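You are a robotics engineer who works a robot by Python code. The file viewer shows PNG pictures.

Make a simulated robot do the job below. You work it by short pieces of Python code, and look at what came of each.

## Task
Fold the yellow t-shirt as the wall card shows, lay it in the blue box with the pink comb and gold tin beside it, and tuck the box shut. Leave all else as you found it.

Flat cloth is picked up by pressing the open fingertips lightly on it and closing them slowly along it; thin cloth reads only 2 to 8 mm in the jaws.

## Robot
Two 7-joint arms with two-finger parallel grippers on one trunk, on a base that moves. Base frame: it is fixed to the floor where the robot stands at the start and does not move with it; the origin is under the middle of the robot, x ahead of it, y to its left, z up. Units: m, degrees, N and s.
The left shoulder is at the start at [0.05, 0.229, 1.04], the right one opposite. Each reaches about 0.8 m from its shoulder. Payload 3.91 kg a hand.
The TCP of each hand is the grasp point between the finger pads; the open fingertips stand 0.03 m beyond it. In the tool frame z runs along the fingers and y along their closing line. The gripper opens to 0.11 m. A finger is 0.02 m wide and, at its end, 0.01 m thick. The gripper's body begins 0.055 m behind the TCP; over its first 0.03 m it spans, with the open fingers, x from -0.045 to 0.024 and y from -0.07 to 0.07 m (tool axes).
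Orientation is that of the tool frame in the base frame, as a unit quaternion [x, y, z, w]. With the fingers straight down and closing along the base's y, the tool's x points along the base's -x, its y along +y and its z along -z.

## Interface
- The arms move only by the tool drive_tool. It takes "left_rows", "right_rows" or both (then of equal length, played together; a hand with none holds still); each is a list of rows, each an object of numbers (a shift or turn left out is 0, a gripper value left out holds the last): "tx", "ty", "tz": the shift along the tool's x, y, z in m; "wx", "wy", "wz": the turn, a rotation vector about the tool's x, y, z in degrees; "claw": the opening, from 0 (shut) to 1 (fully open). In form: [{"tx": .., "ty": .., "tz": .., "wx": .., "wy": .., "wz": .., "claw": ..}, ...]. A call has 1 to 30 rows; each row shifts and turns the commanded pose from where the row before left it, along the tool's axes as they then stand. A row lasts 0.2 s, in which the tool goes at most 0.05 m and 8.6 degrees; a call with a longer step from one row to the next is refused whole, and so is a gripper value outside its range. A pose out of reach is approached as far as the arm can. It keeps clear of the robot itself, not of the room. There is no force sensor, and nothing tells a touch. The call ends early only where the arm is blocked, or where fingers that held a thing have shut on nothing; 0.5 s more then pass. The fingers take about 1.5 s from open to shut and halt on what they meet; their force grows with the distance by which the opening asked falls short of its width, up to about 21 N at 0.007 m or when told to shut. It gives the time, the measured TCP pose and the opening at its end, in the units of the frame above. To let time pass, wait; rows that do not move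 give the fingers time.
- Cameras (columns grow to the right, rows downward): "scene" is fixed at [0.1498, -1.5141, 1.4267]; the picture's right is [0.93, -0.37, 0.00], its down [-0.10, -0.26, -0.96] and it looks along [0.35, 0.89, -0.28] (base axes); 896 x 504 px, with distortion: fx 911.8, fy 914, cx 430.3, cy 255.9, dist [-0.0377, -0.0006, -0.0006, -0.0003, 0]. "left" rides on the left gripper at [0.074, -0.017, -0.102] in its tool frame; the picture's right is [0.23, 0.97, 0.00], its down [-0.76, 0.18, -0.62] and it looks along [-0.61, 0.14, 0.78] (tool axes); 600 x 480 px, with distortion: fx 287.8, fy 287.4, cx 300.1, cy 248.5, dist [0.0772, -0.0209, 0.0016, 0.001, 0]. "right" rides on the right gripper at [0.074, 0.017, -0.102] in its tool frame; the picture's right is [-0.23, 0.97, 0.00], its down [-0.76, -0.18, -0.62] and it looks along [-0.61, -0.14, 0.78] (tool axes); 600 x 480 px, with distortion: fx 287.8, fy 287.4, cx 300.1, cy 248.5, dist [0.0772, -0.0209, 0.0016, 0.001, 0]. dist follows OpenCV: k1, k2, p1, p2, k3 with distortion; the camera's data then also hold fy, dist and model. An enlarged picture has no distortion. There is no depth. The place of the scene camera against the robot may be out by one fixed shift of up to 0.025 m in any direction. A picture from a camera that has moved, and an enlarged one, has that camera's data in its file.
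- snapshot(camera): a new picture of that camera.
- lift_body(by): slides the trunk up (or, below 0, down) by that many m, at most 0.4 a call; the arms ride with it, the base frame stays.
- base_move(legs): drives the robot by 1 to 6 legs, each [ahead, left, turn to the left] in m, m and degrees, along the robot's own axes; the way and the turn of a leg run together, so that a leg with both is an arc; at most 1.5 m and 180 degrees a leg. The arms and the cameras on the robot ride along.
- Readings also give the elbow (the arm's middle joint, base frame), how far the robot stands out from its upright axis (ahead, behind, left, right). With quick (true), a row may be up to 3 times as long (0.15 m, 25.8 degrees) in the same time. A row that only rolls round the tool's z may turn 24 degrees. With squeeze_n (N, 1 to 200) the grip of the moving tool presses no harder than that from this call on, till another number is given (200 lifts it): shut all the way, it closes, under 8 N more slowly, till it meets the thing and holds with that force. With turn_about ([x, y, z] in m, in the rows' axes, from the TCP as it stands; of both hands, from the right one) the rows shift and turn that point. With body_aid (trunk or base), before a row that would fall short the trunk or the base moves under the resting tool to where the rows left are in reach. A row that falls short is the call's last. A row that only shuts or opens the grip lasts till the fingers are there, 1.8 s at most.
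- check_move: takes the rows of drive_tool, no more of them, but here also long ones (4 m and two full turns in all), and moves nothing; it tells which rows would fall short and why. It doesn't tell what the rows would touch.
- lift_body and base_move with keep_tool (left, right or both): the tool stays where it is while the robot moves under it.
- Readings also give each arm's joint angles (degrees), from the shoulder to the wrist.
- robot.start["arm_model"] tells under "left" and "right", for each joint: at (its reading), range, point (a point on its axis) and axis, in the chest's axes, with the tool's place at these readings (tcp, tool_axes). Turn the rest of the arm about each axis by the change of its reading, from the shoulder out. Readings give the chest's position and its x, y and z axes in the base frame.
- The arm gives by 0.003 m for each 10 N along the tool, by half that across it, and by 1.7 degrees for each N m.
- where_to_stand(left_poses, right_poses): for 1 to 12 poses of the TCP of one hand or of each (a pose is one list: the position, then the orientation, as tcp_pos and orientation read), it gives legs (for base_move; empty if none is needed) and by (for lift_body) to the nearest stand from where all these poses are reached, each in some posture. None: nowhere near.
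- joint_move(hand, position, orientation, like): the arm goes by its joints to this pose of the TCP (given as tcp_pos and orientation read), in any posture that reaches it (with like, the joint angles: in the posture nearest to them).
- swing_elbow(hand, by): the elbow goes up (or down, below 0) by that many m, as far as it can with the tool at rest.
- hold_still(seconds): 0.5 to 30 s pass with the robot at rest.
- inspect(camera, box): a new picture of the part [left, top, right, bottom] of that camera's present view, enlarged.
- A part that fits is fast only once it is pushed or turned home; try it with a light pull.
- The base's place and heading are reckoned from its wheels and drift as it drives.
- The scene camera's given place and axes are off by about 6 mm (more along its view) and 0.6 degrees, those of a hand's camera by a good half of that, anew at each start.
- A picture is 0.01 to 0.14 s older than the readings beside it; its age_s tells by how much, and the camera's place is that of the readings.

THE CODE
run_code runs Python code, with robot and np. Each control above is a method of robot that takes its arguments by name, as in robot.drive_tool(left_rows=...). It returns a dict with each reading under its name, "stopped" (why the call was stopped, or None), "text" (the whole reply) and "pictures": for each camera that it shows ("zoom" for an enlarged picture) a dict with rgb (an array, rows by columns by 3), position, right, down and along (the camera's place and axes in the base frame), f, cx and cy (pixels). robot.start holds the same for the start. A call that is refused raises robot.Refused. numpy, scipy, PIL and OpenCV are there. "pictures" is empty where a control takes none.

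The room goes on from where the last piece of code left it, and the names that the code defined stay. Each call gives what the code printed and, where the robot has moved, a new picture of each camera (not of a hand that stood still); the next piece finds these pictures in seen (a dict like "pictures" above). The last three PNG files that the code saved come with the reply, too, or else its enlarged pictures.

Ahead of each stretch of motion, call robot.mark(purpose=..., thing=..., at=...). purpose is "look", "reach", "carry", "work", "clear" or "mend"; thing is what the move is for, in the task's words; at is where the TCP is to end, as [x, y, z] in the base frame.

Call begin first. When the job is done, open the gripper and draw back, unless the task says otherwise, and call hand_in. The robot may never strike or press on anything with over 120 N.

Request:
begin()

```text
The code runs in /workdir/runs/start0.
t: 0.0
left_tcp_pos: [0.5135, 0.0615, 1.0384]
left_orientation: [-0.003, 1.0, 0.0, 0.003]
left_gripper_width: 0.11
left_joint angles: [117.7, 14.7, -99.6, 68.5, 115.5, -97.6, 53.7]
left_elbow: [0.3211, 0.2879, 1.1791]
right_tcp_pos: [0.3483, -0.2266, 0.9693]
right_orientation: [0.001, 1.0, 0.005, -0.001]
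right_gripper_width: 0.11
right_joint angles: [113.5, 60.4, -92.0, 124.0, -69.6, 98.2, -114.8]
right_elbow: [0.2068, -0.4888, 1.1071]
trunk travel left (down, up): [-0.26, 0.243]
robot x, y, heading: [-0.0026, -0.0002, -0.0]
stands out: [0.56, 0.3, 0.36, 0.55]
chest position: [0.0, 0.0, 1.04]
chest axes: [[1.0, 0.0, 0.0], [0.0, 1.0, 0.0], [0.0, 0.0, 1.0]]
at 0 s; pictures: scene, right, left
```

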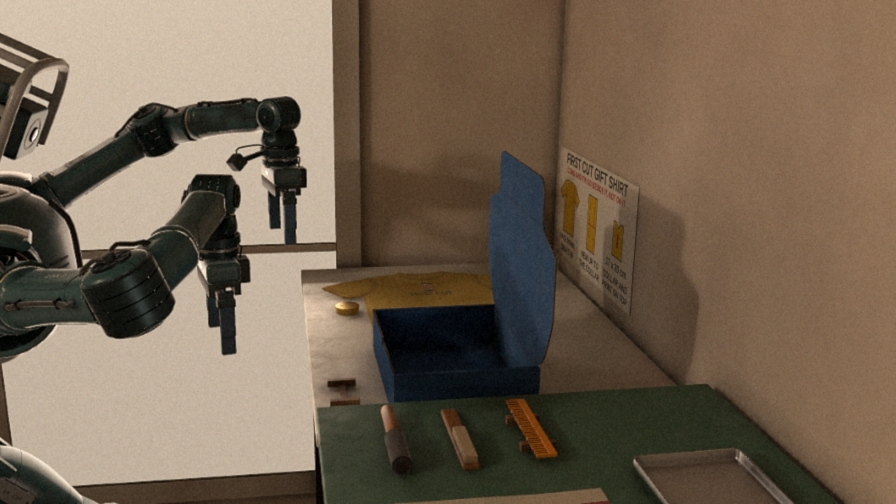

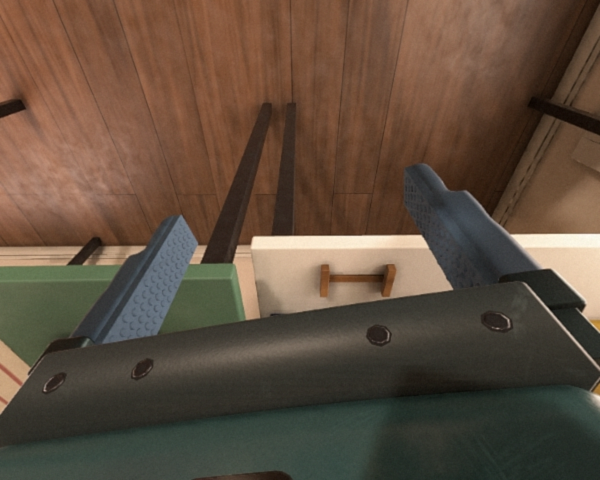

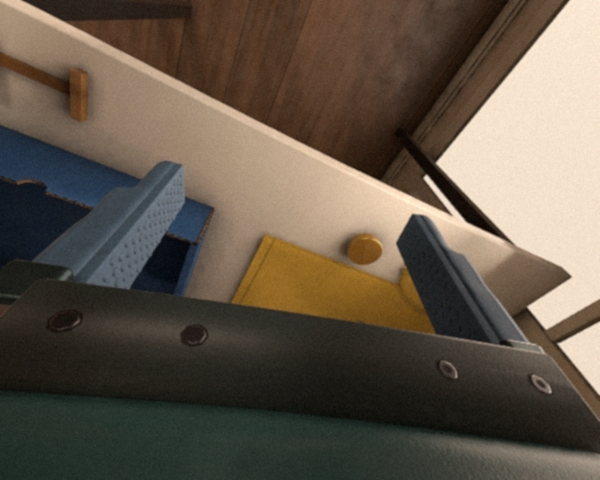

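```python
from PIL import Image
import json
def save(p,name): Image.fromarray(np.asarray(p['rgb']).astype(np.uint8)).save(name)
r=robot.inspect(camera='scene',box=[540,140,660,320]); save(r['pictures']['zoom'],'card.png')
r=robot.inspect(camera='scene',box=[290,250,570,420]); save(r['pictures']['zoom'],'tab.png')
r=robot.inspect(camera='scene',box=[300,360,600,504]); save(r['pictures']['zoom'],'tab2.png')
print({k:(v if k not in('pictures',) else None) for k,v in robot.start.items()})
for c,p in robot.start['pictures'].items(): print(c,{k:v for k,v in p.items() if k!='rgb'})
```

```text
{'stopped': None, 'text': 't: 0.0\nleft_tcp_pos: [0.5135, 0.0615, 1.0384]\nleft_orientation: [-0.003, 1.0, 0.0, 0.003]\nleft_gripper_width: 0.11\nleft_joint angles: [117.7, 14.7, -99.6, 68.5, 115.5, -97.6, 53.7]\nleft_elbow: [0.3211, 0.2879, 1.1791]\nright_tcp_pos: [0.3483, -0.2266, 0.9693]\nright_orientation: [0.001, 1.0, 0.005, -0.001]\nright_gripper_width: 0.11\nright_joint angles: [113.5, 60.4, -92.0, 124.0, -69.6, 98.2, -114.8]\nright_elbow: [0.2068, -0.4888, 1.1071]\ntrunk travel left (down, up): [-0.26, 0.243]\nrobot x, y, heading: [-0.0026, -0.0002, -0.0]\nstands out: [0.56, 0.3, 0.36, 0.55]\nchest position: [0.0, 0.0, 1.04]\nchest axes: [[1.0, 0.0, 0.0], [0.0, 1.0, 0.0], [0.0, 0.0, 1.0]]', 't': 0.0, 'left_tcp_pos': [0.5135, 0.0615, 1.0384], 'left_orientation': [-0.003, 1.0, 0.0, 0.003], 'left_gripper_width': 0.11, 'left_joint angles': [117.7, 14.7, -99.6, 68.5, 115.5, -97.6, 53.7], 'left_elbow': [0.3211, 0.2879, 1.1791], 'right_tcp_pos': [0.3483, -0.2266, 0.9693], 'right_orientation': [0.001, 1.0, 0.005, -0.001], 'right_gripper_width': 0.11, 'right_joint angles': [113.5, 60.4, -92.0, 124.0, -69.6, 98.2, -114.8], 'right_elbow': [0.2068, -0.4888, 1.1071], 'trunk travel left (down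, up)': [-0.26, 0.243], 'robot x, y, heading': [-0.0026, -0.0002, -0.0], 'stands out': [0.56, 0.3, 0.36, 0.55], 'chest position': [0.0, 0.0, 1.04], 'chest axes': [[1.0, 0.0, 0.0], [0.0, 1.0, 0.0], [0.0, 0.0, 1.0]], 'pictures': None, 'arm_model': {'left': {'at': [117.74, 14.65, -99.57, 68.51, 115.53, -97.6, 53.74], 'range': [[-66.0, 170.0], [-23.0, 147.0], [-147.0, 147.0], [2.0, 144.0], [-164.0, 164.0], [-115.0, 115.0], [-172.0, 172.0]], 'point': [[0.05, 0.1646, 0.0], [0.05, 0.229, 0.0], [0.1296, 0.2525, 0.0419], [0.3214, 0.2883, 0.139], [0.3919, 0.2237, 0.1607], [0.5125, 0.0615, 0.1884], [0.5128, 0.0615, 0.1334]], 'axis': [[0.0, -1.0, 0.0], [-0.4655, 0.0, 0.8851], [-0.8563, -0.253, -0.4503], [0.4218, 0.1609, -0.8923], [-0.5911, 0.795, -0.136], [-0.8022, -0.5971, -0.0038], [-0.0054, 0.0008, 1.0]], 'slides': [False, False, False, False, False, False, False], 'tcp': [0.5135, 0.0614, -0.0016], 'tool_axes': [[-1.0, -0.0071, -0.0054], [-0.0071, 1.0, -0.0008], [0.0054, -0.0008, -1.0]]}, 'right': {'at': [113.5, 60.35, -91.99, 124.05, -69.58, 98.16, -114.78], 'range': [[-66.0, 170.0], [-23.0, 147.0], [-147.0, 147.0], [2.0, 144.0], [-164.0, 164.0], [-115.0, 115.0], [-172.0, 172.0]], 'point': [[0.05, -0.1646, 0.0], [0.05, -0.229, 0.0], [0.0922, -0.3098, 0.0183], [0.2068, -0.4885, 0.0674], [0.2635, -0.4114, 0.0886], [0.3487, -0.2285, 0.1193], [0.3486, -0.228, 0.0643]], 'axis': [[0.0, -1.0, 0.0], [0.3988, 0.0, -0.917], [0.4536, -0.8691, 0.1973], [-0.3709, 0.0172, 0.9285], [0.4175, 0.8962, 0.1502], [-0.9068, 0.4214, 0.0058], [-0.0018, 0.01, -0.9999]], 'slides': [False, False, False, False, False, False, False], 'tcp': [0.3483, -0.2266, -0.0707], 'tool_axes': [[-1.0, 0.0025, 0.0018], [0.0026, 0.9999, 0.0099], [-0.0018, 0.01, -0.9999]]}}}
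scene {'position': array([ 0.1498, -1.5141,  1.4267]), 'right': array([ 0.9308, -0.3655,  0.    ]), 'down': array([-0.1032, -0.2628, -0.9593]), 'along': array([ 0.3506,  0.8929, -0.2824]), 'f': 911.8, 'cx': 430.3, 'cy': 255.9, 'fy': 914.0, 'dist': array([-0.0377, -0.0006, -0.0006, -0.0003,  0.    ]), 'model': 'radial', 'age_s': 0.042}
right {'position': array([ 0.274 , -0.2097,  1.0719]), 'right': array([0.2308, 0.9729, 0.0096]), 'down': array([ 0.7622, -0.1869,  0.6198]), 'along': array([ 0.6048, -0.1357, -0.7847]), 'f': 287.8, 'cx': 300.1, 'cy': 248.5, 'fy': 287.4, 'dist': array([ 0.0772, -0.0209,  0.0016,  0.001 ,  0.    ]), 'model': 'radial', 'age_s': 0.034}
left {'position': array([0.4397, 0.0427, 1.1408]), 'right': array([-0.233 ,  0.9725, -0.0018]), 'down': array([0.7573, 0.1826, 0.627 ]), 'along': array([ 0.6101,  0.1447, -0.779 ]), 'f': 287.8, 'cx': 300.1, 'cy': 248.5, 'fy': 287.4, 'dist': array([ 0.0772, -0.0209,  0.0016,  0.001 ,  0.    ]), 'model': 'radial', 'age_s': 0.022}
at 0 s; pictures: card.png, tab.png, tab2.png
```

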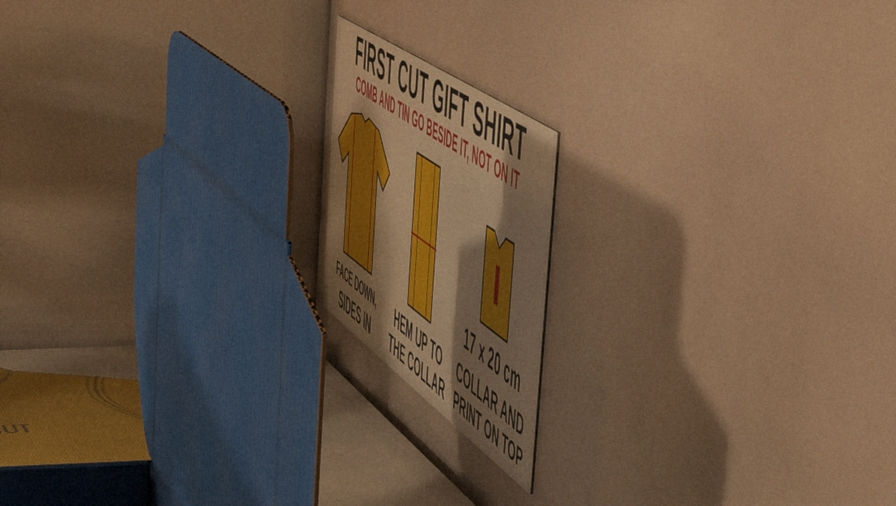

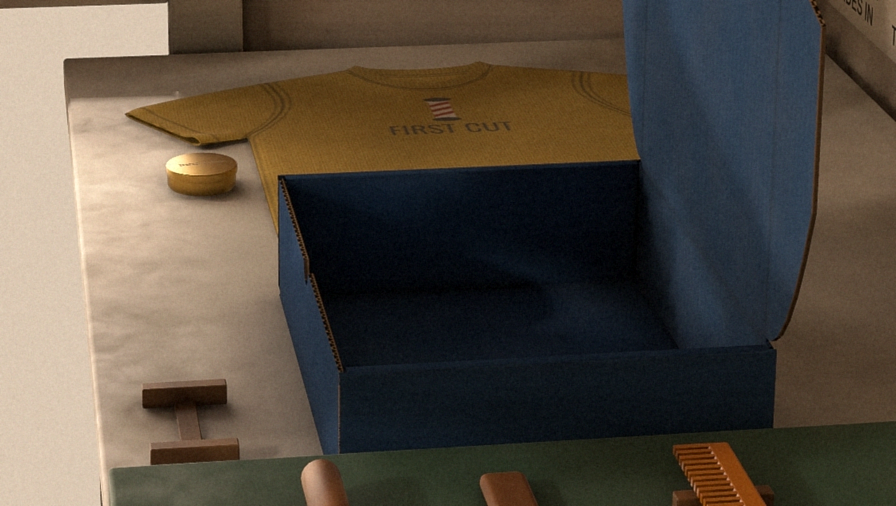

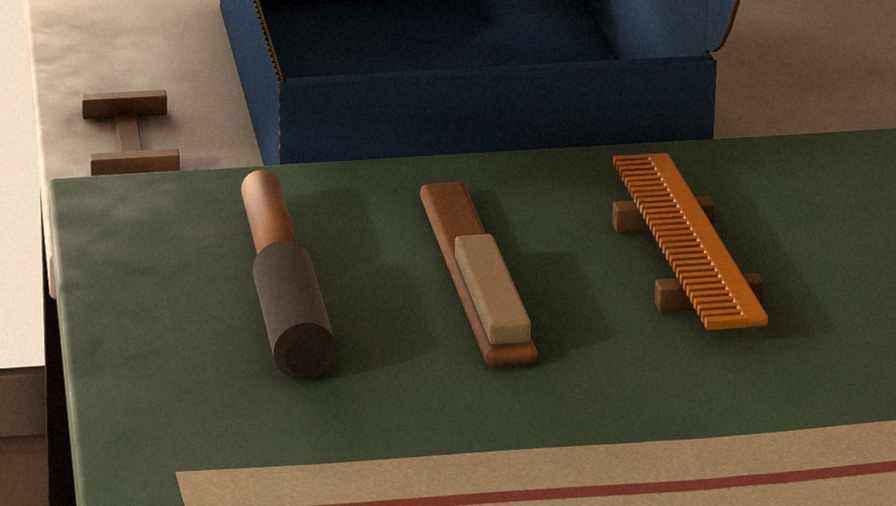

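```python
r=robot.inspect(camera='scene',box=[555,145,645,310]); 
im=Image.fromarray(r['pictures']['zoom']['rgb']); print(im.size); im.crop((300,0,620,504)).resize((960,1512),Image.LANCZOS).save('card.png')
r=robot.inspect(camera='scene',box=[596,336,896,504]); save(r['pictures']['zoom'],'tab.png')
r=robot.inspect(camera='left',box=[0,0,600,340]); save(r['pictures']['zoom'],'tab2.png')
```

```text
(896, 506)
at 0 s; pictures: card.png, tab.png, tab2.png
```

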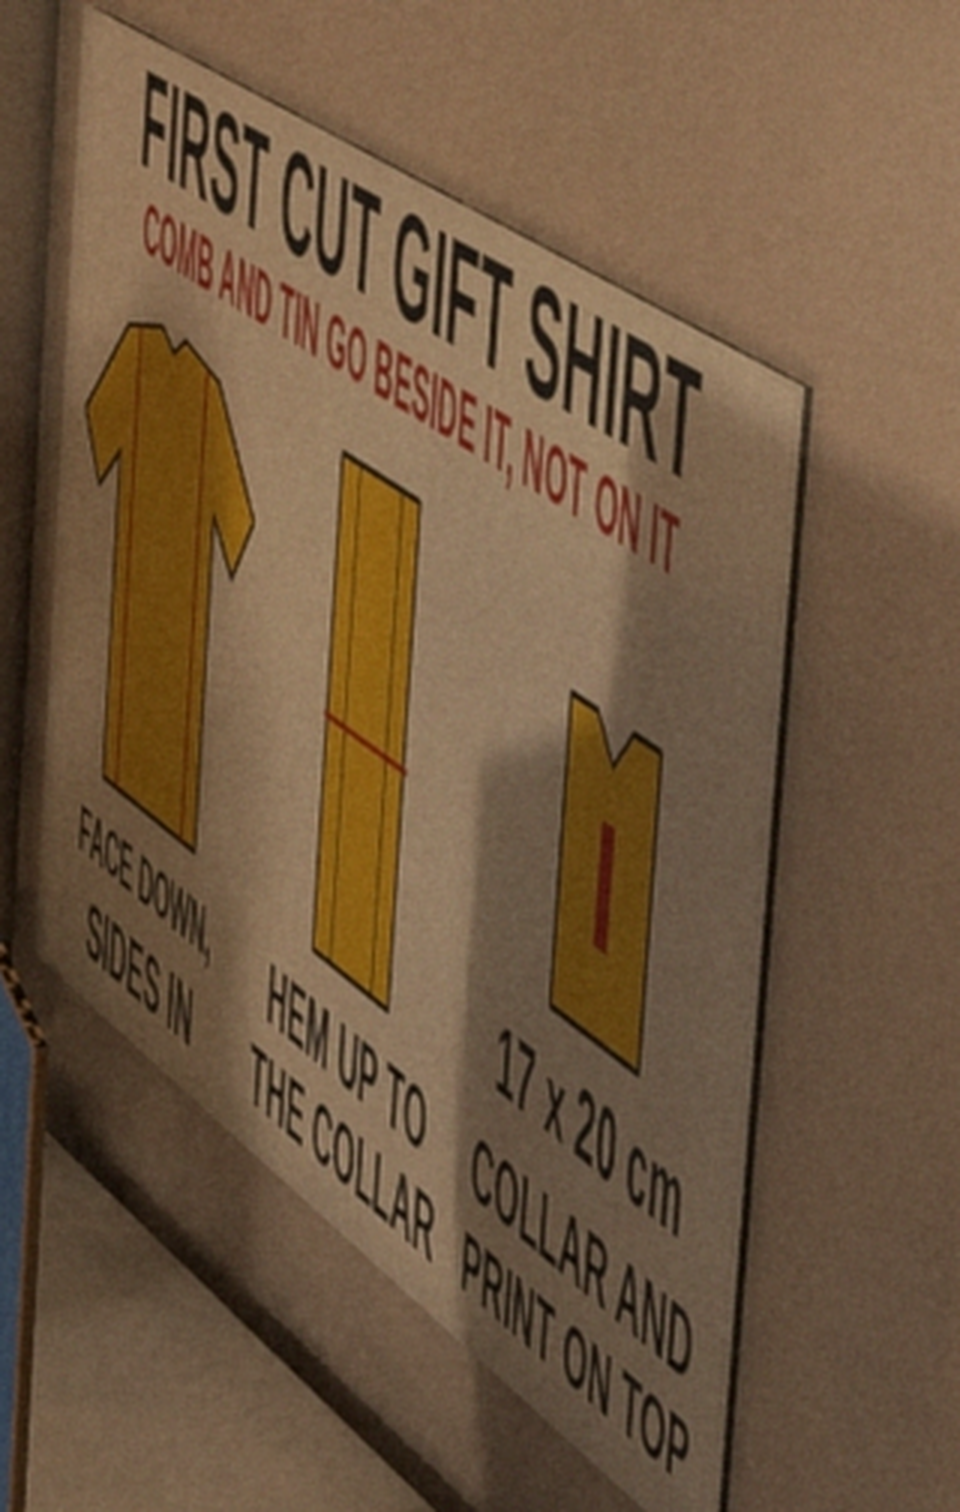

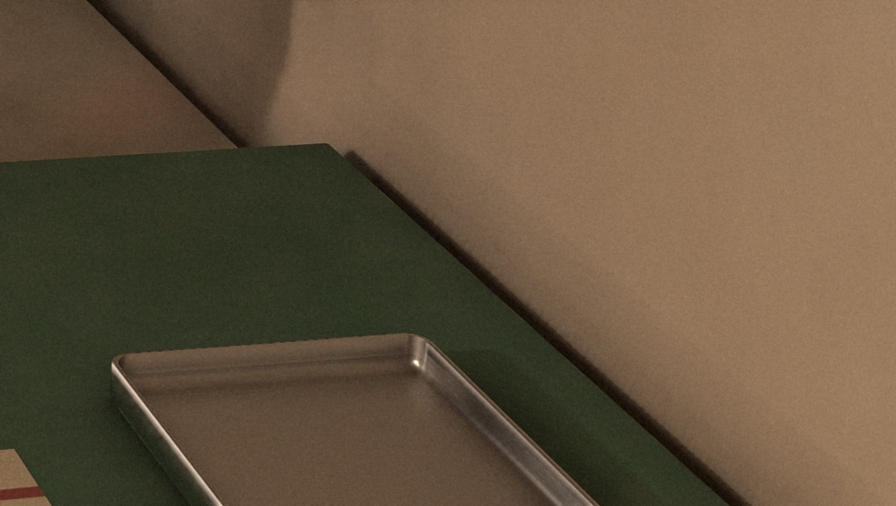

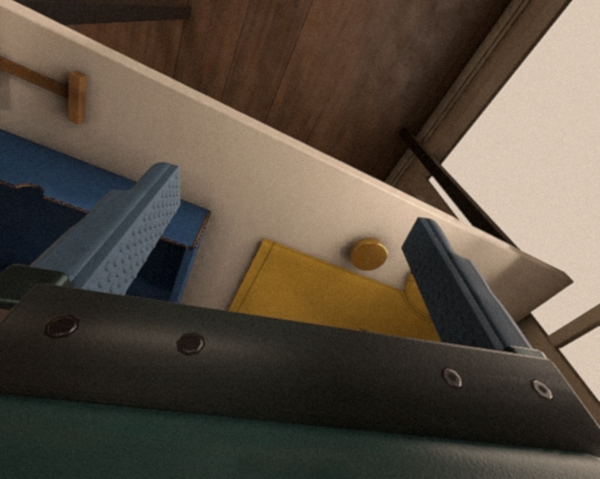

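```python
import cv2
from scipy.spatial.transform import Rotation as R
np.set_printoptions(precision=4,suppress=True,linewidth=150)
def Kof(p): return np.array([[p['f'],0,p['cx']],[0,p.get('fy',p['f']),p['cy']],[0,0,1.]])
def Dof(p):
    d=p.get('dist',None)
    return np.zeros(5) if d is None else np.array(d,float)
def Rof(p):
    M=np.array([p['right'],p['down'],p['along']],float).T
    u,s,vt=np.linalg.svd(M); return u@vt
def ray(p,uv):
    n=cv2.undistortPointsIter(np.array([[uv]],float),Kof(p),Dof(p),None,None,(3,100,1e-9))[0,0]
    d=Rof(p)@np.array([n[0],n[1],1.]); return np.array(p['position'],float),d/np.linalg.norm(d)
def onz(p,uv,z):
    o,d=ray(p,uv); return o+d*(z-o[2])/d[2]
def onplane(p,uv,n,c):
    o,d=ray(p,uv); n=np.array(n,float); return o+d*(c-n@o)/(n@d)
def proj(p,X):
    X=np.atleast_2d(np.array(X,float)); Xc=(X-np.array(p['position']))@Rof(p)
    uv,_=cv2.projectPoints(Xc,np.zeros(3),np.zeros(3),Kof(p),Dof(p)); return uv[:,0]
def tri(*obs):
    A=np.zeros((3,3));b=np.zeros(3);rs=[]
    for p,uv in obs:
        o,d=ray(p,uv);M=np.eye(3)-np.outer(d,d);A+=M;b+=M@o;rs.append((o,M))
    X=np.linalg.solve(A,b); return X,[round(float(np.linalg.norm(M@(X-o))),4) for o,M in rs]
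S0=robot.start['pictures']['scene'];L0=robot.start['pictures']['left'];R0=robot.start['pictures']['right']
print('tin',tri((S0,(346.5,305)),(L0,(366,249))))
print('box corner',tri((S0,(373,310.5)),(L0,(200,243))))
print('box corner bot',tri((S0,(373.5,349)),(L0,(214,208))))
print('table corner',tri((S0,(301,271)),(L0,(571,275))))
print('rest',tri((S0,(327.5,381)),(L0,(86,70))),tri((S0,(327.5,381)),(R0,(394,264))),tri((L0,(86,70)),(R0,(394,264))))
print('green corner',tri((S0,(316,408)),(R0,(234,264))))
for c,p in (('L',L0),('R',R0)):
    Image.fromarray(p['rgb']).resize((1500,1200),Image.LANCZOS).save(c+'.png')
r=robot.inspect(camera='scene',box=[360,290,560,410]); z=r['pictures']['zoom']['rgb'].astype(float); Image.fromarray((255*(z/255)**0.5).astype(np.uint8)).save('boxb.png')
```

```text
tin (array([0.651 , 0.1922, 0.8131]), [0.0193, 0.0193])
box corner (array([ 0.6399, -0.0193,  0.8757]), [0.0201, 0.0201])
box corner bot (array([ 0.6408, -0.0214,  0.7996]), [0.0206, 0.0206])
table corner (array([0.6391, 0.5254, 0.7905]), [0.0218, 0.0218])
rest (array([ 0.5185, -0.1462,  0.801 ]), [0.0168, 0.0168]) (array([ 0.5085, -0.1545,  0.81  ]), [0.0127, 0.0127]) (array([ 0.5348, -0.1493,  0.8021]), [0.0011, 0.0011])
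green corner (array([ 0.4448, -0.3206,  0.8419]), [0.008, 0.008])
at 0 s; pictures: L.png, R.png, boxb.png
```

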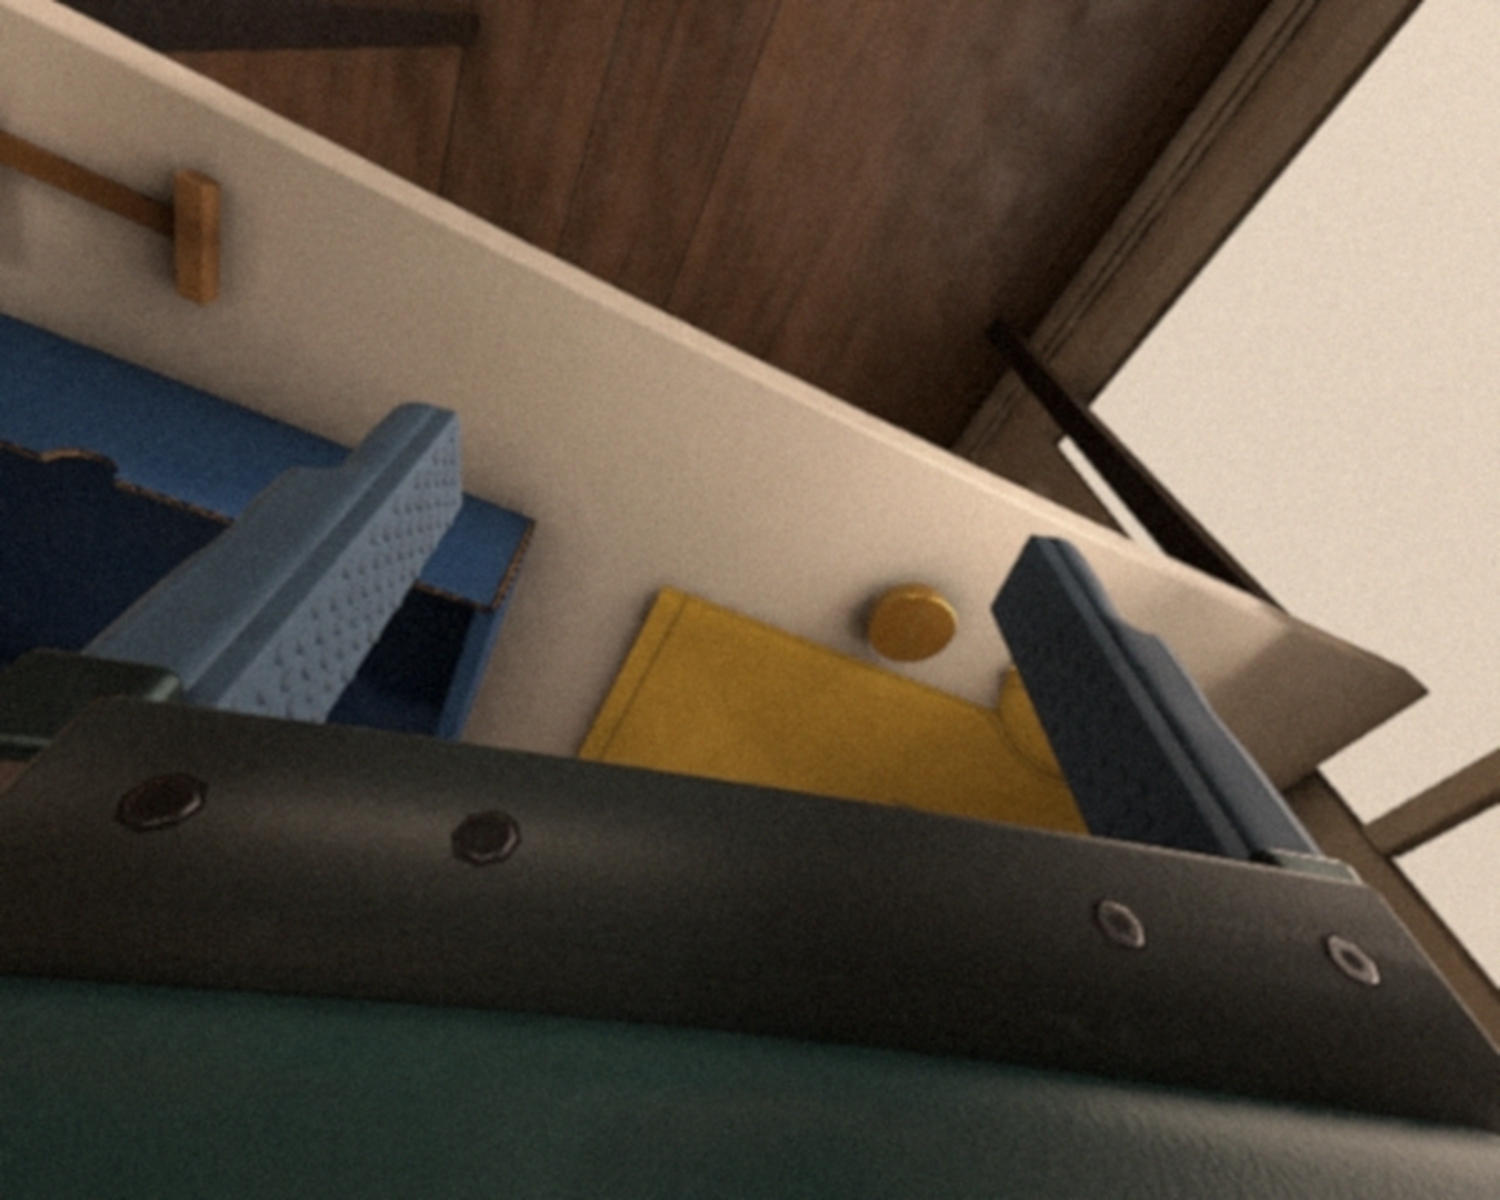

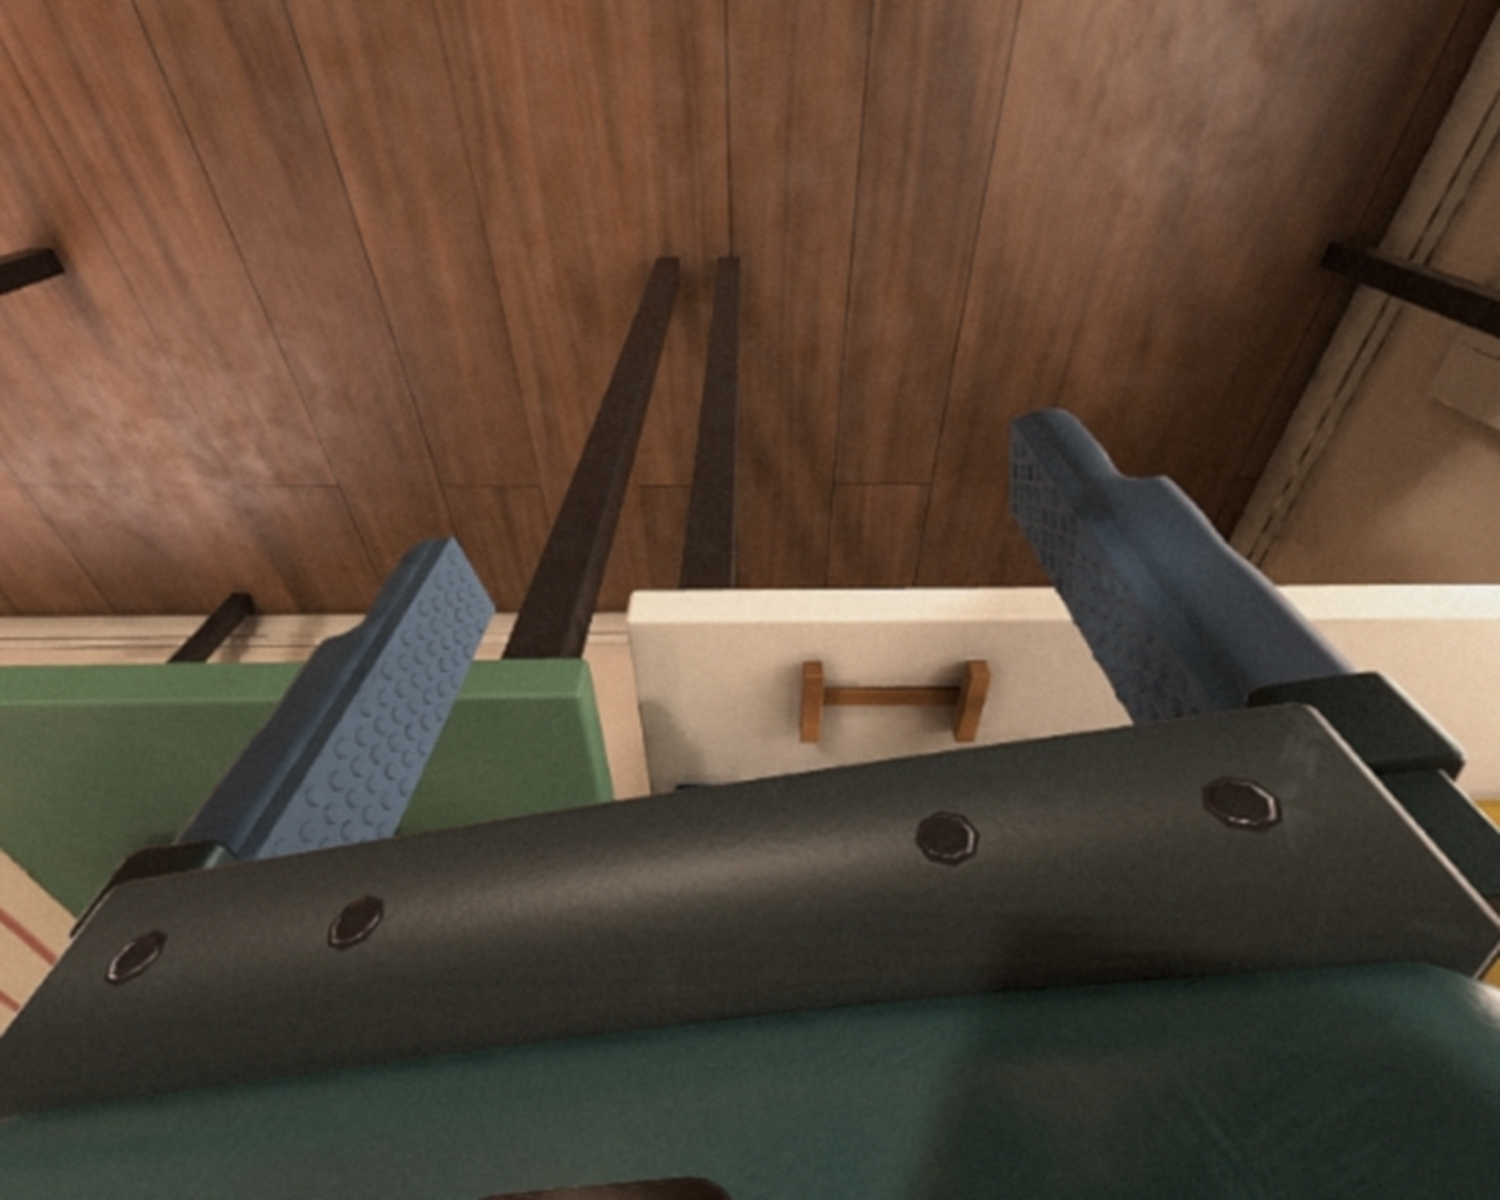

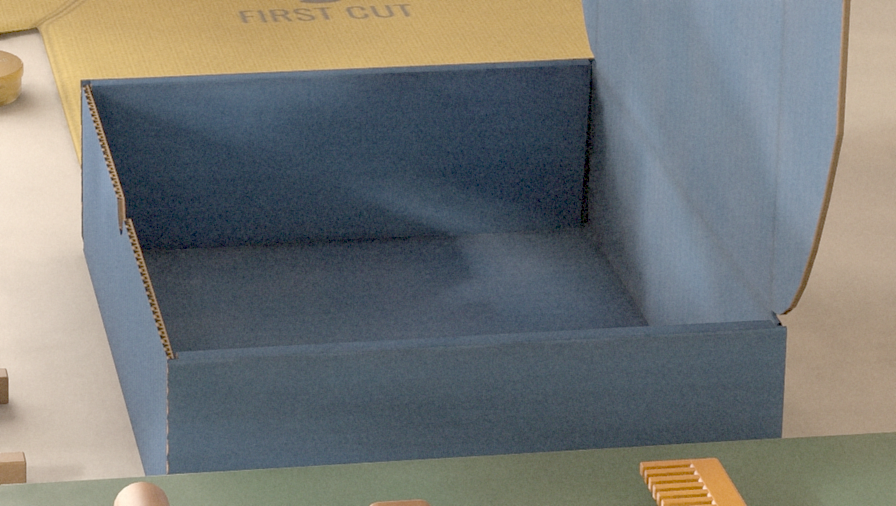

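```python
from PIL import ImageDraw
def zoom(cam,box,name=None,gamma=1.0,pts=None):
    p=robot.inspect(camera=cam,box=box)['pictures']['zoom']
    if name:
        a=(255*(p['rgb']/255.)**gamma).astype(np.uint8); im=Image.fromarray(a)
        if pts is not None:
            d=ImageDraw.Draw(im)
            for u,v in proj(p,pts): d.ellipse([u-2,v-2,u+2,v+2],fill=(255,0,0))
        im.save(name)
    return p
def tips(pos,q,w):
    M=R.from_quat(q).as_matrix(); out=[]
    for s in(-1,1):
        for x in(-.01,.01):
            for t in(0,.01): out.append(np.array(pos)+M@np.array([x,s*(w/2+t),.03]))
    return np.array(out)
st=robot.start
tl=tips(st['left_tcp_pos'],st['left_orientation'],.11);tr=tips(st['right_tcp_pos'],st['right_orientation'],.11)
zl=zoom('scene',[230,170,340,260],'a.png',0.6,tl)
zr=zoom('scene',[170,280,280,370],'b.png',0.6,tr)
print({k:v for k,v in zl.items() if k!='rgb'})
print(proj(zl,tl),proj(zr,tr))
zoom('left',[0,0,600,480],'c.png',0.8,tl);
```

```text
{'position': array([ 0.1498, -1.5141,  1.4267]), 'right': array([ 0.9308, -0.3655,  0.    ]), 'down': array([-0.1032, -0.2628, -0.9593]), 'along': array([ 0.3506,  0.8929, -0.2824]), 'f': 5128.3, 'cx': 1266.1, 'cy': 482.5, 'age_s': 0.042}
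[[604.0592 364.1498]
 [612.2759 371.9033]
 [541.6043 370.7115]
 [549.5079 378.5362]
 [519.342  284.2091]
 [512.1208 277.395 ]
 [460.1377 290.0586]
 [453.1954 283.1857]] [[601.5659 342.5007]
 [608.9899 356.4573]
 [523.2525 352.9499]
 [530.1782 367.0537]
 [526.0946 200.6191]
 [519.7506 188.6928]
 [452.876  209.6316]
 [446.9626 197.5893]]
at 0 s; pictures: a.png, b.png, c.png
```

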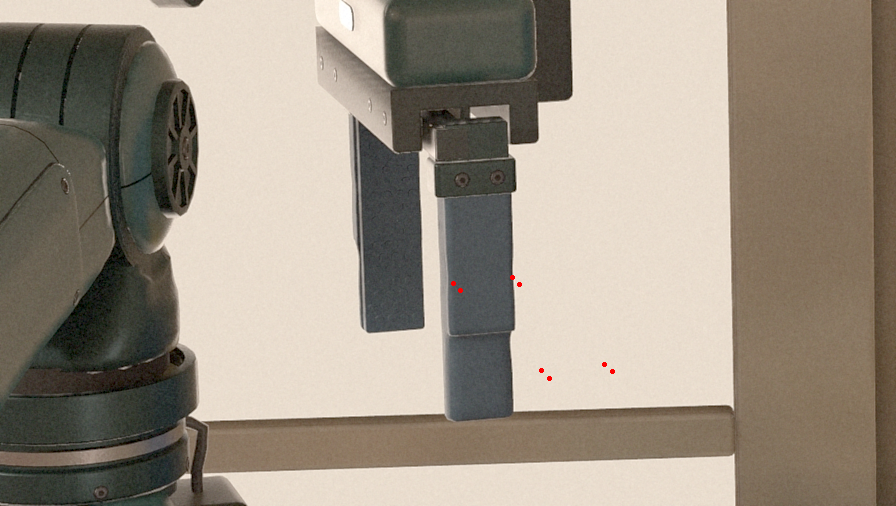

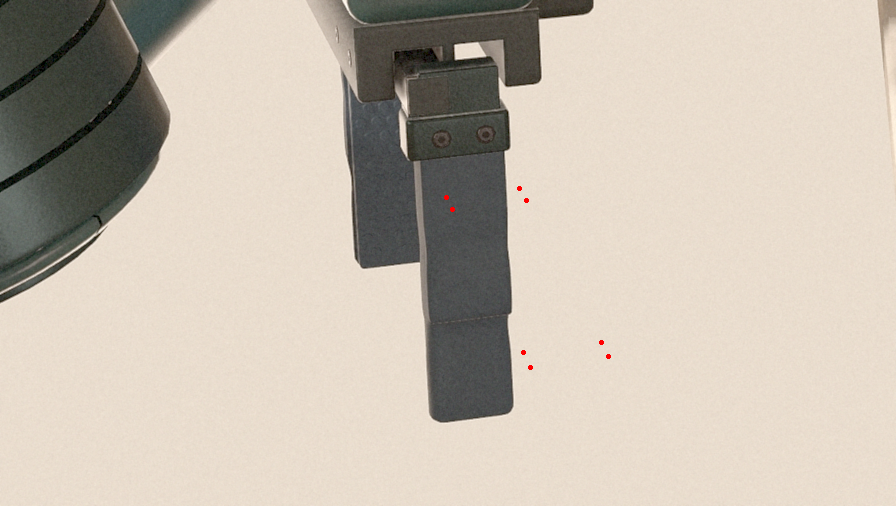

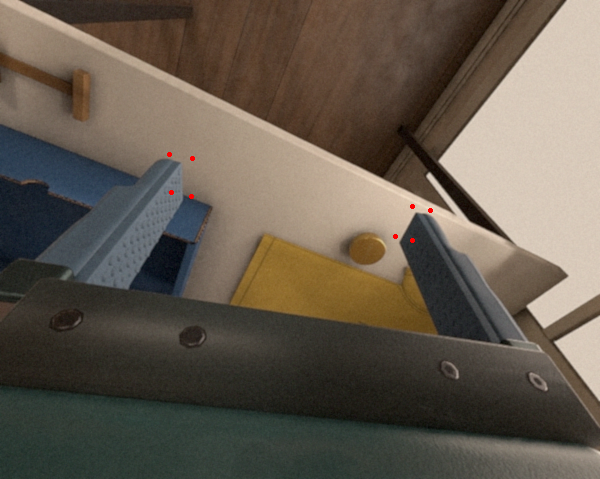

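```python
from scipy.optimize import least_squares
def adj(p,x):
    q=dict(p); M=R.from_rotvec(x[3:6]).as_matrix()@Rof(p)
    q['position']=np.array(p['position'])+x[:3]; q['right'],q['down'],q['along']=M.T; return q
def tipc(pos,q,w,s,t): return np.array(pos)+R.from_quat(q).as_matrix()@np.array([0,s*(w/2+t),.03])
cal=[(zl,tipc(st['left_tcp_pos'],st['left_orientation'],.11,-1,.009),(481,419)),
     (zl,tipc(st['left_tcp_pos'],st['left_orientation'],.11,1,.001),(395,331)),
     (zr,tipc(st['right_tcp_pos'],st['right_orientation'],.11,-1,.009),(473,418))]
pairs=[((346.5,305),L0,(366,249)),((373,310.5),L0,(197,243.5)),((373.5,349),L0,(214,208)),((301,271),L0,(571,276)),((316,408),R0,(234,278))]
def res(x):
    r=list(x[:3]/0.015)+list(x[3:]/np.radians(.5))
    for p,X,uv in cal:
        o,d=ray(adj(p,x),uv); v=X-o; r+=list((v-d*(v@d))/0.003)
    for uv,p,uv2 in pairs:
        r.append(tri((adj(S0,x),uv),(p,uv2))[1][0]*2/0.006)
    return np.array(r)
sol=least_squares(res,np.zeros(6)+1e-3,diff_step=None,x_scale=.01,jac='3-point') if False else None
def tri_raw(*obs):
    A=np.zeros((3,3));b=np.zeros(3);rs=[]
    for p,uv in obs:
        o,d=ray(p,uv);M=np.eye(3)-np.outer(d,d);A+=M;b+=M@o;rs.append((o,M))
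    X=np.linalg.solve(A,b); return X,[M@(X-o) for o,M in rs]
def res(x):
    r=list(x[:3]/0.015)+list(x[3:]/np.radians(.5))
    for p,X,uv in cal:
        o,d=ray(adj(p,x),uv); v=X-o; r+=list((v-d*(v@d))/0.003)
    for uv,p,uv2 in pairs:
        r+=list(tri_raw((adj(S0,x),uv),(p,uv2))[1][0]*2/0.006)
    return np.array(r)
sol=least_squares(res,np.zeros(6)); XS=sol.x; print(XS[:3],np.degrees(XS[3:]),np.round(sol.fun,1))
S=adj(S0,XS)
for uv,p,uv2 in pairs: print(tri((S,uv),(p,uv2)))
z=zoom('scene',[300,255,520,335],'a.png',0.6); Z=adj(z,XS)
z2=zoom('scene',[470,140,570,380],'b.png',0.6)
```

```text
[ 0.0075 -0.0026  0.0083] [ 0.1369 -0.4611 -0.7282] [ 0.5 -0.2  0.6  0.3 -0.9 -1.5  0.1 -0.2 -0.6 -0.3 -0.  -0.4 -0.9  0.2  0.2  0.1 -0.   0.1  1.  -0.   0.8  0.8 -0.   0.6  0.4 -0.   0.2  0.1  0.
  0.1]
(array([0.6731, 0.1962, 0.8147]), [0.0004, 0.0004])
(array([ 0.6594, -0.0241,  0.8798]), [0.0038, 0.0038])
(array([ 0.6594, -0.023 ,  0.8033]), [0.003, 0.003])
(array([0.6653, 0.5409, 0.7904]), [0.0013, 0.0013])
(array([ 0.4663, -0.3251,  0.8504]), [0.0004, 0.0004])
at 0 s; pictures: a.png, b.png
```

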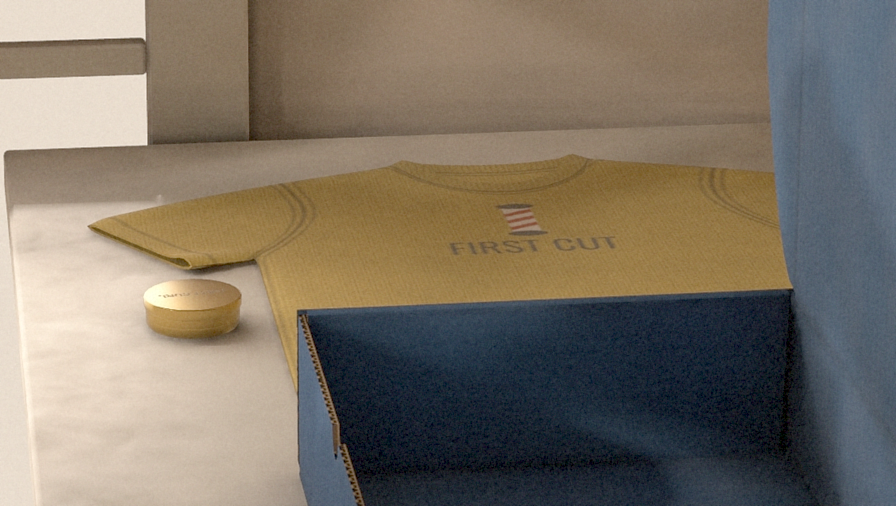

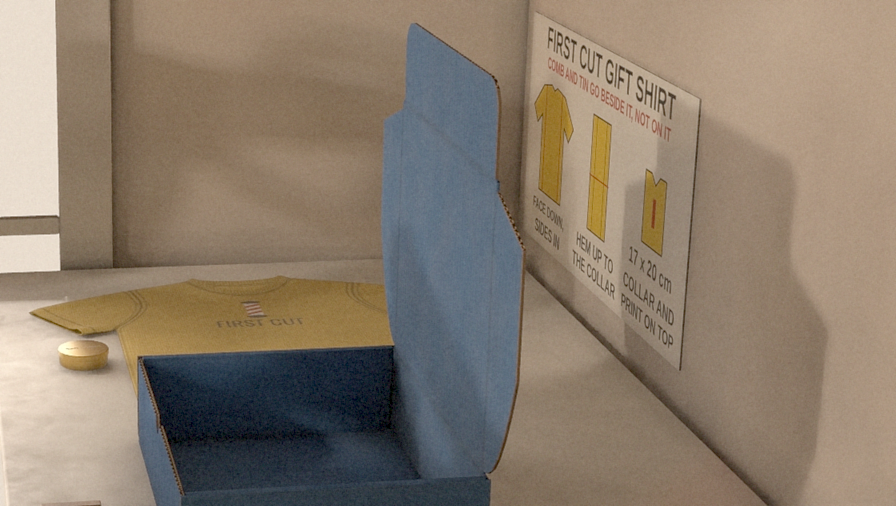

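```python
ZT=0.797
for n,uv in dict(sleeve_tip=(89,227),sleeve_in=(190,268),armpit=(258,260),sh_seam=(280,184),neckL=(400,161),neckR=(578,155),shR=(705,167),tabFL=(5,152),print=(522,220)).items(): print(n,onz(Z,uv,ZT))
print('hem corner',onz(L0,(266,235),ZT),onz(L0,(232,303),ZT),'armpit',onz(L0,(400,284),ZT))
for n,uv in dict(tabwall=(678,385),tabwall2=(558,270),front=(315,420),).items(): print(n,onz(S,uv,ZT))
for n,uv in dict(FL=(373,310.5),BL=(495,306),FR=(394,373),BR=(539,366)).items(): print(n,onz(S,uv,ZT+.077))
print('white corner',onz(R0,(252,249),ZT),onz(R0,(590,247),ZT), onz(L0,(30,25),ZT),onz(L0,(400,198),ZT))
for n,uv in dict(comb1=(515,400),comb2=(546,457),gwall=(708,385),tray=(636,458)).items(): print(n,onz(S,uv,.86))
print('leg', onz(R0,(291,104),0),onz(R0,(532,102),0),onz(R0,(267,104),0),onz(R0,(22,104),0),'wall',onz(L0,(383,177),0),onz(L0,(500,10),0),onz(R0,(495,215),0),onz(R0,(590,10),0))
```

```text
sleeve_tip [0.6683 0.3703 0.797 ]
sleeve_in [0.6994 0.2834 0.797 ]
armpit [0.7373 0.283  0.797 ]
sh_seam [0.7912 0.4074 0.797 ]
neckL [0.8706 0.4247 0.797 ]
neckR [0.9722 0.3986 0.797 ]
shR [1.032  0.3503 0.797 ]
tabFL [0.6606 0.5243 0.797 ]
print [0.8954 0.2964 0.797 ]
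hem corner [0.6958 0.0516 0.797 ] [0.8599 0.0169 0.797 ] armpit [0.7441 0.2875 0.797 ]
tabwall [ 1.091  -0.3559  0.797 ]
tabwall2 [1.2359 0.3059 0.797 ]
front [ 0.4813 -0.2576  0.797 ]
FL [ 0.6595 -0.015   0.874 ]
BL [ 0.8799 -0.0733  0.874 ]
FR [ 0.5977 -0.2979  0.874 ]
BR [ 0.8188 -0.355   0.874 ]
white corner [ 0.4727 -0.3142  0.797 ] [0.5633 0.0702 0.797 ] [ 0.5119 -0.1935  0.797 ] [0.5938 0.2155 0.797 ]
comb1 [ 0.7407 -0.4257  0.86  ]
comb2 [ 0.699  -0.5942  0.86  ]
gwall [ 1.042  -0.4878  0.86  ]
tray [ 0.8061 -0.64    0.86  ]
leg [ 0.4901 -0.282   0.    ] [0.6819 0.4871 0.    ] [ 0.4716 -0.3603  0.    ] [ 0.3024 -1.1325  0.    ] wall [0.8758 0.5029 0.    ] [0.3155 0.6153 0.    ] [1.1195 0.4521 0.    ] [0.4684 0.5791 0.    ]
at 0 s; pictures: none, as the robot has not moved
```

```python
from scipy.spatial.transform import Slerp
from scipy.interpolate import CubicSpline, PchipInterpolator
TH=-12.8
RT=R.from_euler('z',TH,degrees=True)
def T(a,b=None,z=None):
    v=np.array(a if b is None else [a,b,z],float); return RT.apply(v)
def Ti(p): return RT.inv().apply(np.array(p,float))
RD=R.from_quat([0,1,0,0])
def O(yaw=0,pitch=0,roll=0): return RT*R.from_euler('z',yaw,degrees=True)*R.from_euler('y',-pitch,degrees=True)*R.from_euler('x',roll,degrees=True)*RD
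last=dict(robot.start)
def upd(r):
    global last
    last=dict(last); last.update({k:v for k,v in r.items()}); return r
def pose(h): return np.array(last[h+'_tcp_pos']),R.from_quat(last[h+'_orientation'])
def torows(p0,r0,ps,rs,cl=None):
    rows=[];p,r=p0,r0
    for i,(pn,rn) in enumerate(zip(ps,rs)):
        t=r.inv().apply(pn-p); w=(r.inv()*rn).as_rotvec(degrees=True)
        row=dict(tx=float(t[0]),ty=float(t[1]),tz=float(t[2]),wx=float(w[0]),wy=float(w[1]),wz=float(w[2]))
        if cl is not None and cl[i] is not None: row['claw']=float(np.clip(cl[i],0,1))
        rows.append(row);p,r=pn,rn
    return rows
def status():
    for h in('left','right'):
        p,r=pose(h); M=(RT.inv()*r).as_matrix()
        print(h,'tcp',Ti(p),'z',M[:,2].round(2),'y',M[:,1].round(2),'w',last[h+'_gripper_width'],'elb',Ti(last[h+'_elbow']).round(3),'q',last[h+'_joint angles'])
    b=last['robot x, y, heading']
    print('t',last['t'],'base',Ti([b[0],b[1],0])[:2],b[2],'chest z',last['chest position'][2],'out',last['stands out'],'stopped',last['stopped'])
CMD={h:pose(h) for h in('left','right')}
def curve(h,wps,N=200):
    # wps: list of (table-frame pos, Rotation or None, claw or None); smooth curve through them
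    p0,r0=CMD[h]; P=[p0];Rs=[r0];C=[None]
    for w in wps:
        P.append(T(w[0]) if w[0] is not None else P[-1]); Rs.append(w[1] if len(w)>1 and w[1] is not None else Rs[-1]); C.append(w[2] if len(w)>2 else None)
    return np.array(P),Rs,C
def plan(left=None,right=None,v=0.04,w=7.0,n=None,ease=True,lin=False):
    W={h:curve(h,x) for h,x in(('left',left),('right',right)) if x}
    K=len(next(iter(W.values()))[0]); seg=np.zeros(K-1)
    for h,(P,Rs,C) in W.items():
        assert len(P)==K
        for i in range(K-1): seg[i]=max(seg[i],np.linalg.norm(P[i+1]-P[i])/v,np.degrees((Rs[i].inv()*Rs[i+1]).magnitude())/w,1e-3)
    s=np.r_[0,np.cumsum(seg)]; L=s[-1]
    if n is None: n=int(np.ceil(L+(2 if ease else 0)))
    while True:
        sp=np.ones(n)
        if ease and n>=4: sp[0]=sp[-1]=.35; sp[1]=sp[-2]=.75
        u=np.minimum(np.cumsum(sp)/sp.sum()*L,L); out={};ok=True
        for h,(P,Rs,C) in W.items():
            ps=(np.array([np.interp(u,s,P[:,k]) for k in range(3)]).T if lin or K==2 else PchipInterpolator(s,P)(u))
            rs=Slerp(s,R.concatenate(Rs))(u); rs=[rs[i] for i in range(n)]
            cl=[None]*n
            for i in range(1,K):
                if C[i] is not None:
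                    for j in range(n):
                        if u[j]>s[i-1]+1e-9: cl[j]=C[i]
            rows=torows(*CMD[h],ps,rs,cl); out[h]=(rows,ps,rs)
            for r_ in rows:
                if np.linalg.norm([r_['tx'],r_['ty'],r_['tz']])>.049 or np.linalg.norm([r_['wx'],r_['wy'],r_['wz']])>8.5: ok=False
        if ok: return out
        n+=1
def chk(pl):
    n=len(next(iter(pl.values()))[0]); k=int(np.ceil(n/30)); kw={}
    for h,(rows,ps,rs) in pl.items():
        idx=list(range(n-1,-1,-k))[::-1]; kw[h+'_rows']=torows(*CMD[h],[ps[i] for i in idx],[rs[i] for i in idx])
    r=robot.check_move(**kw); print(n,'rows:',r['text'][:900]); return r
def run(pl,quiet=False,**kw):
    n=len(next(iter(pl.values()))[0]); k=int(np.ceil(n/30)); m=int(np.ceil(n/k))
    for i in range(0,n,m):
        r=upd(robot.drive_tool(**{h+'_rows':x[0][i:i+m] for h,x in pl.items()},**kw))
        j=min(i+m,n)-1
        for h,x in pl.items(): CMD[h]=(x[1][j],x[2][j])
        if r['stopped']:
            print('STOPPED',r['stopped']); sync(); break
    for h in pl: print(h,'err mm',(Ti(pose(h)[0]-CMD[h][0])*1000).round(1),'deg',round(np.degrees((pose(h)[1].inv()*CMD[h][1]).magnitude()),1))
    if not quiet: status()
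    return r
def sync():
    for h in('left','right'): CMD[h]=pose(h)
status()
pl=plan(left=[((0.52,0.22,1.22),O(0,22))],right=[((0.42,-0.30,1.17),O(-30,30))]); chk(pl);
```

```text
left tcp [0.4871 0.1737 1.0384] z [ 0.01  0.   -1.  ] y [-0.23  0.97 -0.  ] w 0.11 elb [0.249 0.352 1.179] q [117.7, 14.7, -99.6, 68.5, 115.5, -97.6, 53.7]
right tcp [ 0.3898 -0.1438  0.9693] z [-0.    0.01 -1.  ] y [-0.22  0.98  0.01] w 0.11 elb [ 0.31  -0.431  1.107] q [113.5, 60.4, -92.0, 124.0, -69.6, 98.2, -114.8]
t 0.0 base [-0.0025 -0.0008] -0.0 chest z 1.04 out [0.56, 0.3, 0.36, 0.55] stopped None
10 rows: every row is in reach
at 0 s; pictures: scene
```

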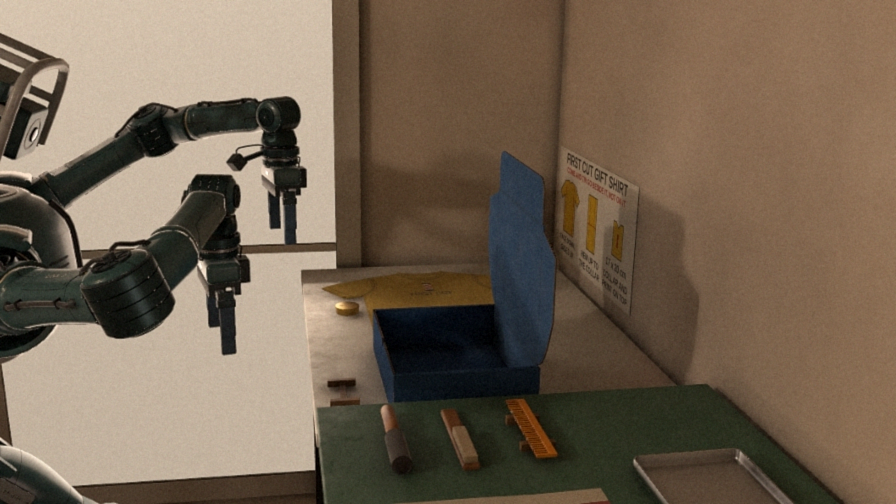

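```python
pl=plan(left=[((0.62,0.22,1.17),O(0,20))],right=[((0.47,-0.32,1.17),O(-30,28))]); r=chk(pl)
if 'every row' in r['text']:
    robot.mark(purpose='look',thing='pink comb and yellow t-shirt',at=T(0.47,-0.32,1.17).tolist())
    run(pl)
```

```text
10 rows: left hand would fall short: row 8, 9, 10 (row 8: the arm is stretched; short by 0.017 m and 2.0 degrees; the last pose is in reach with the trunk moved by 0.2 m; with body_aid the robot looks for a place from which the rows are in reach)
at 0 s; pictures: scene
```

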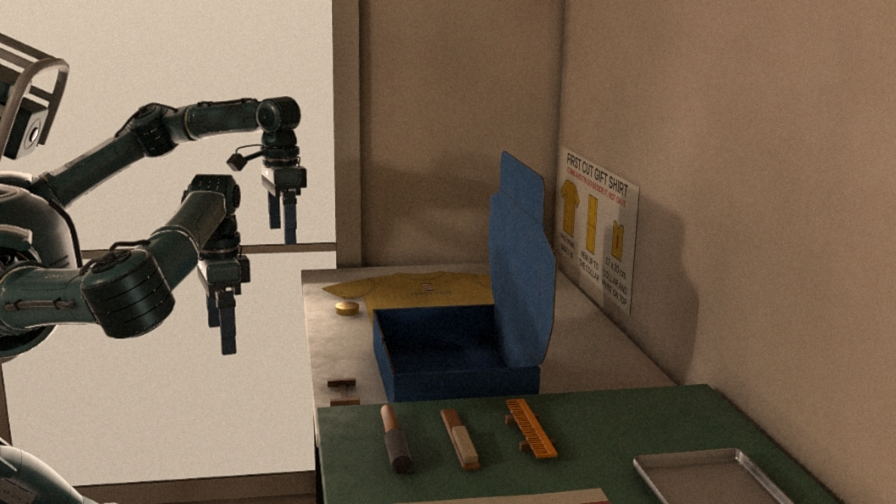

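```python
pl=plan(left=[((0.56,0.22,1.14),O(0,24))],right=[((0.47,-0.32,1.17),O(-30,28))]); r=chk(pl)
if 'every row' in r['text']:
    robot.mark(purpose='look',thing='pink comb and yellow t-shirt',at=T(0.47,-0.32,1.17).tolist())
    run(pl)
```

```text
10 rows: every row is in reach
left err mm [ 0.2 -0.5  0.8] deg 0.3
right err mm [-0.6 -0.5 -0.2] deg 0.2
left tcp [0.5602 0.2195 1.1408] z [ 0.4   0.   -0.92] y [-0.  1.  0.] w 0.11 elb [0.236 0.349 1.205] q [123.0, 14.6, -95.9, 55.8, 103.5, -89.2, 29.5]
right tcp [ 0.4694 -0.3205  1.1698] z [ 0.4  -0.23 -0.88] y [0.5  0.86 0.  ] w 0.11 elb [ 0.231 -0.463  1.167] q [152.8, 65.4, -109.4, 100.1, -86.9, 115.3, -112.1]
t 2.5 base [-0.0025 -0.0008] -0.0 chest z 1.0405 out [0.63, 0.3, 0.35, 0.57] stopped None
at 2 s; pictures: scene, right, left
```

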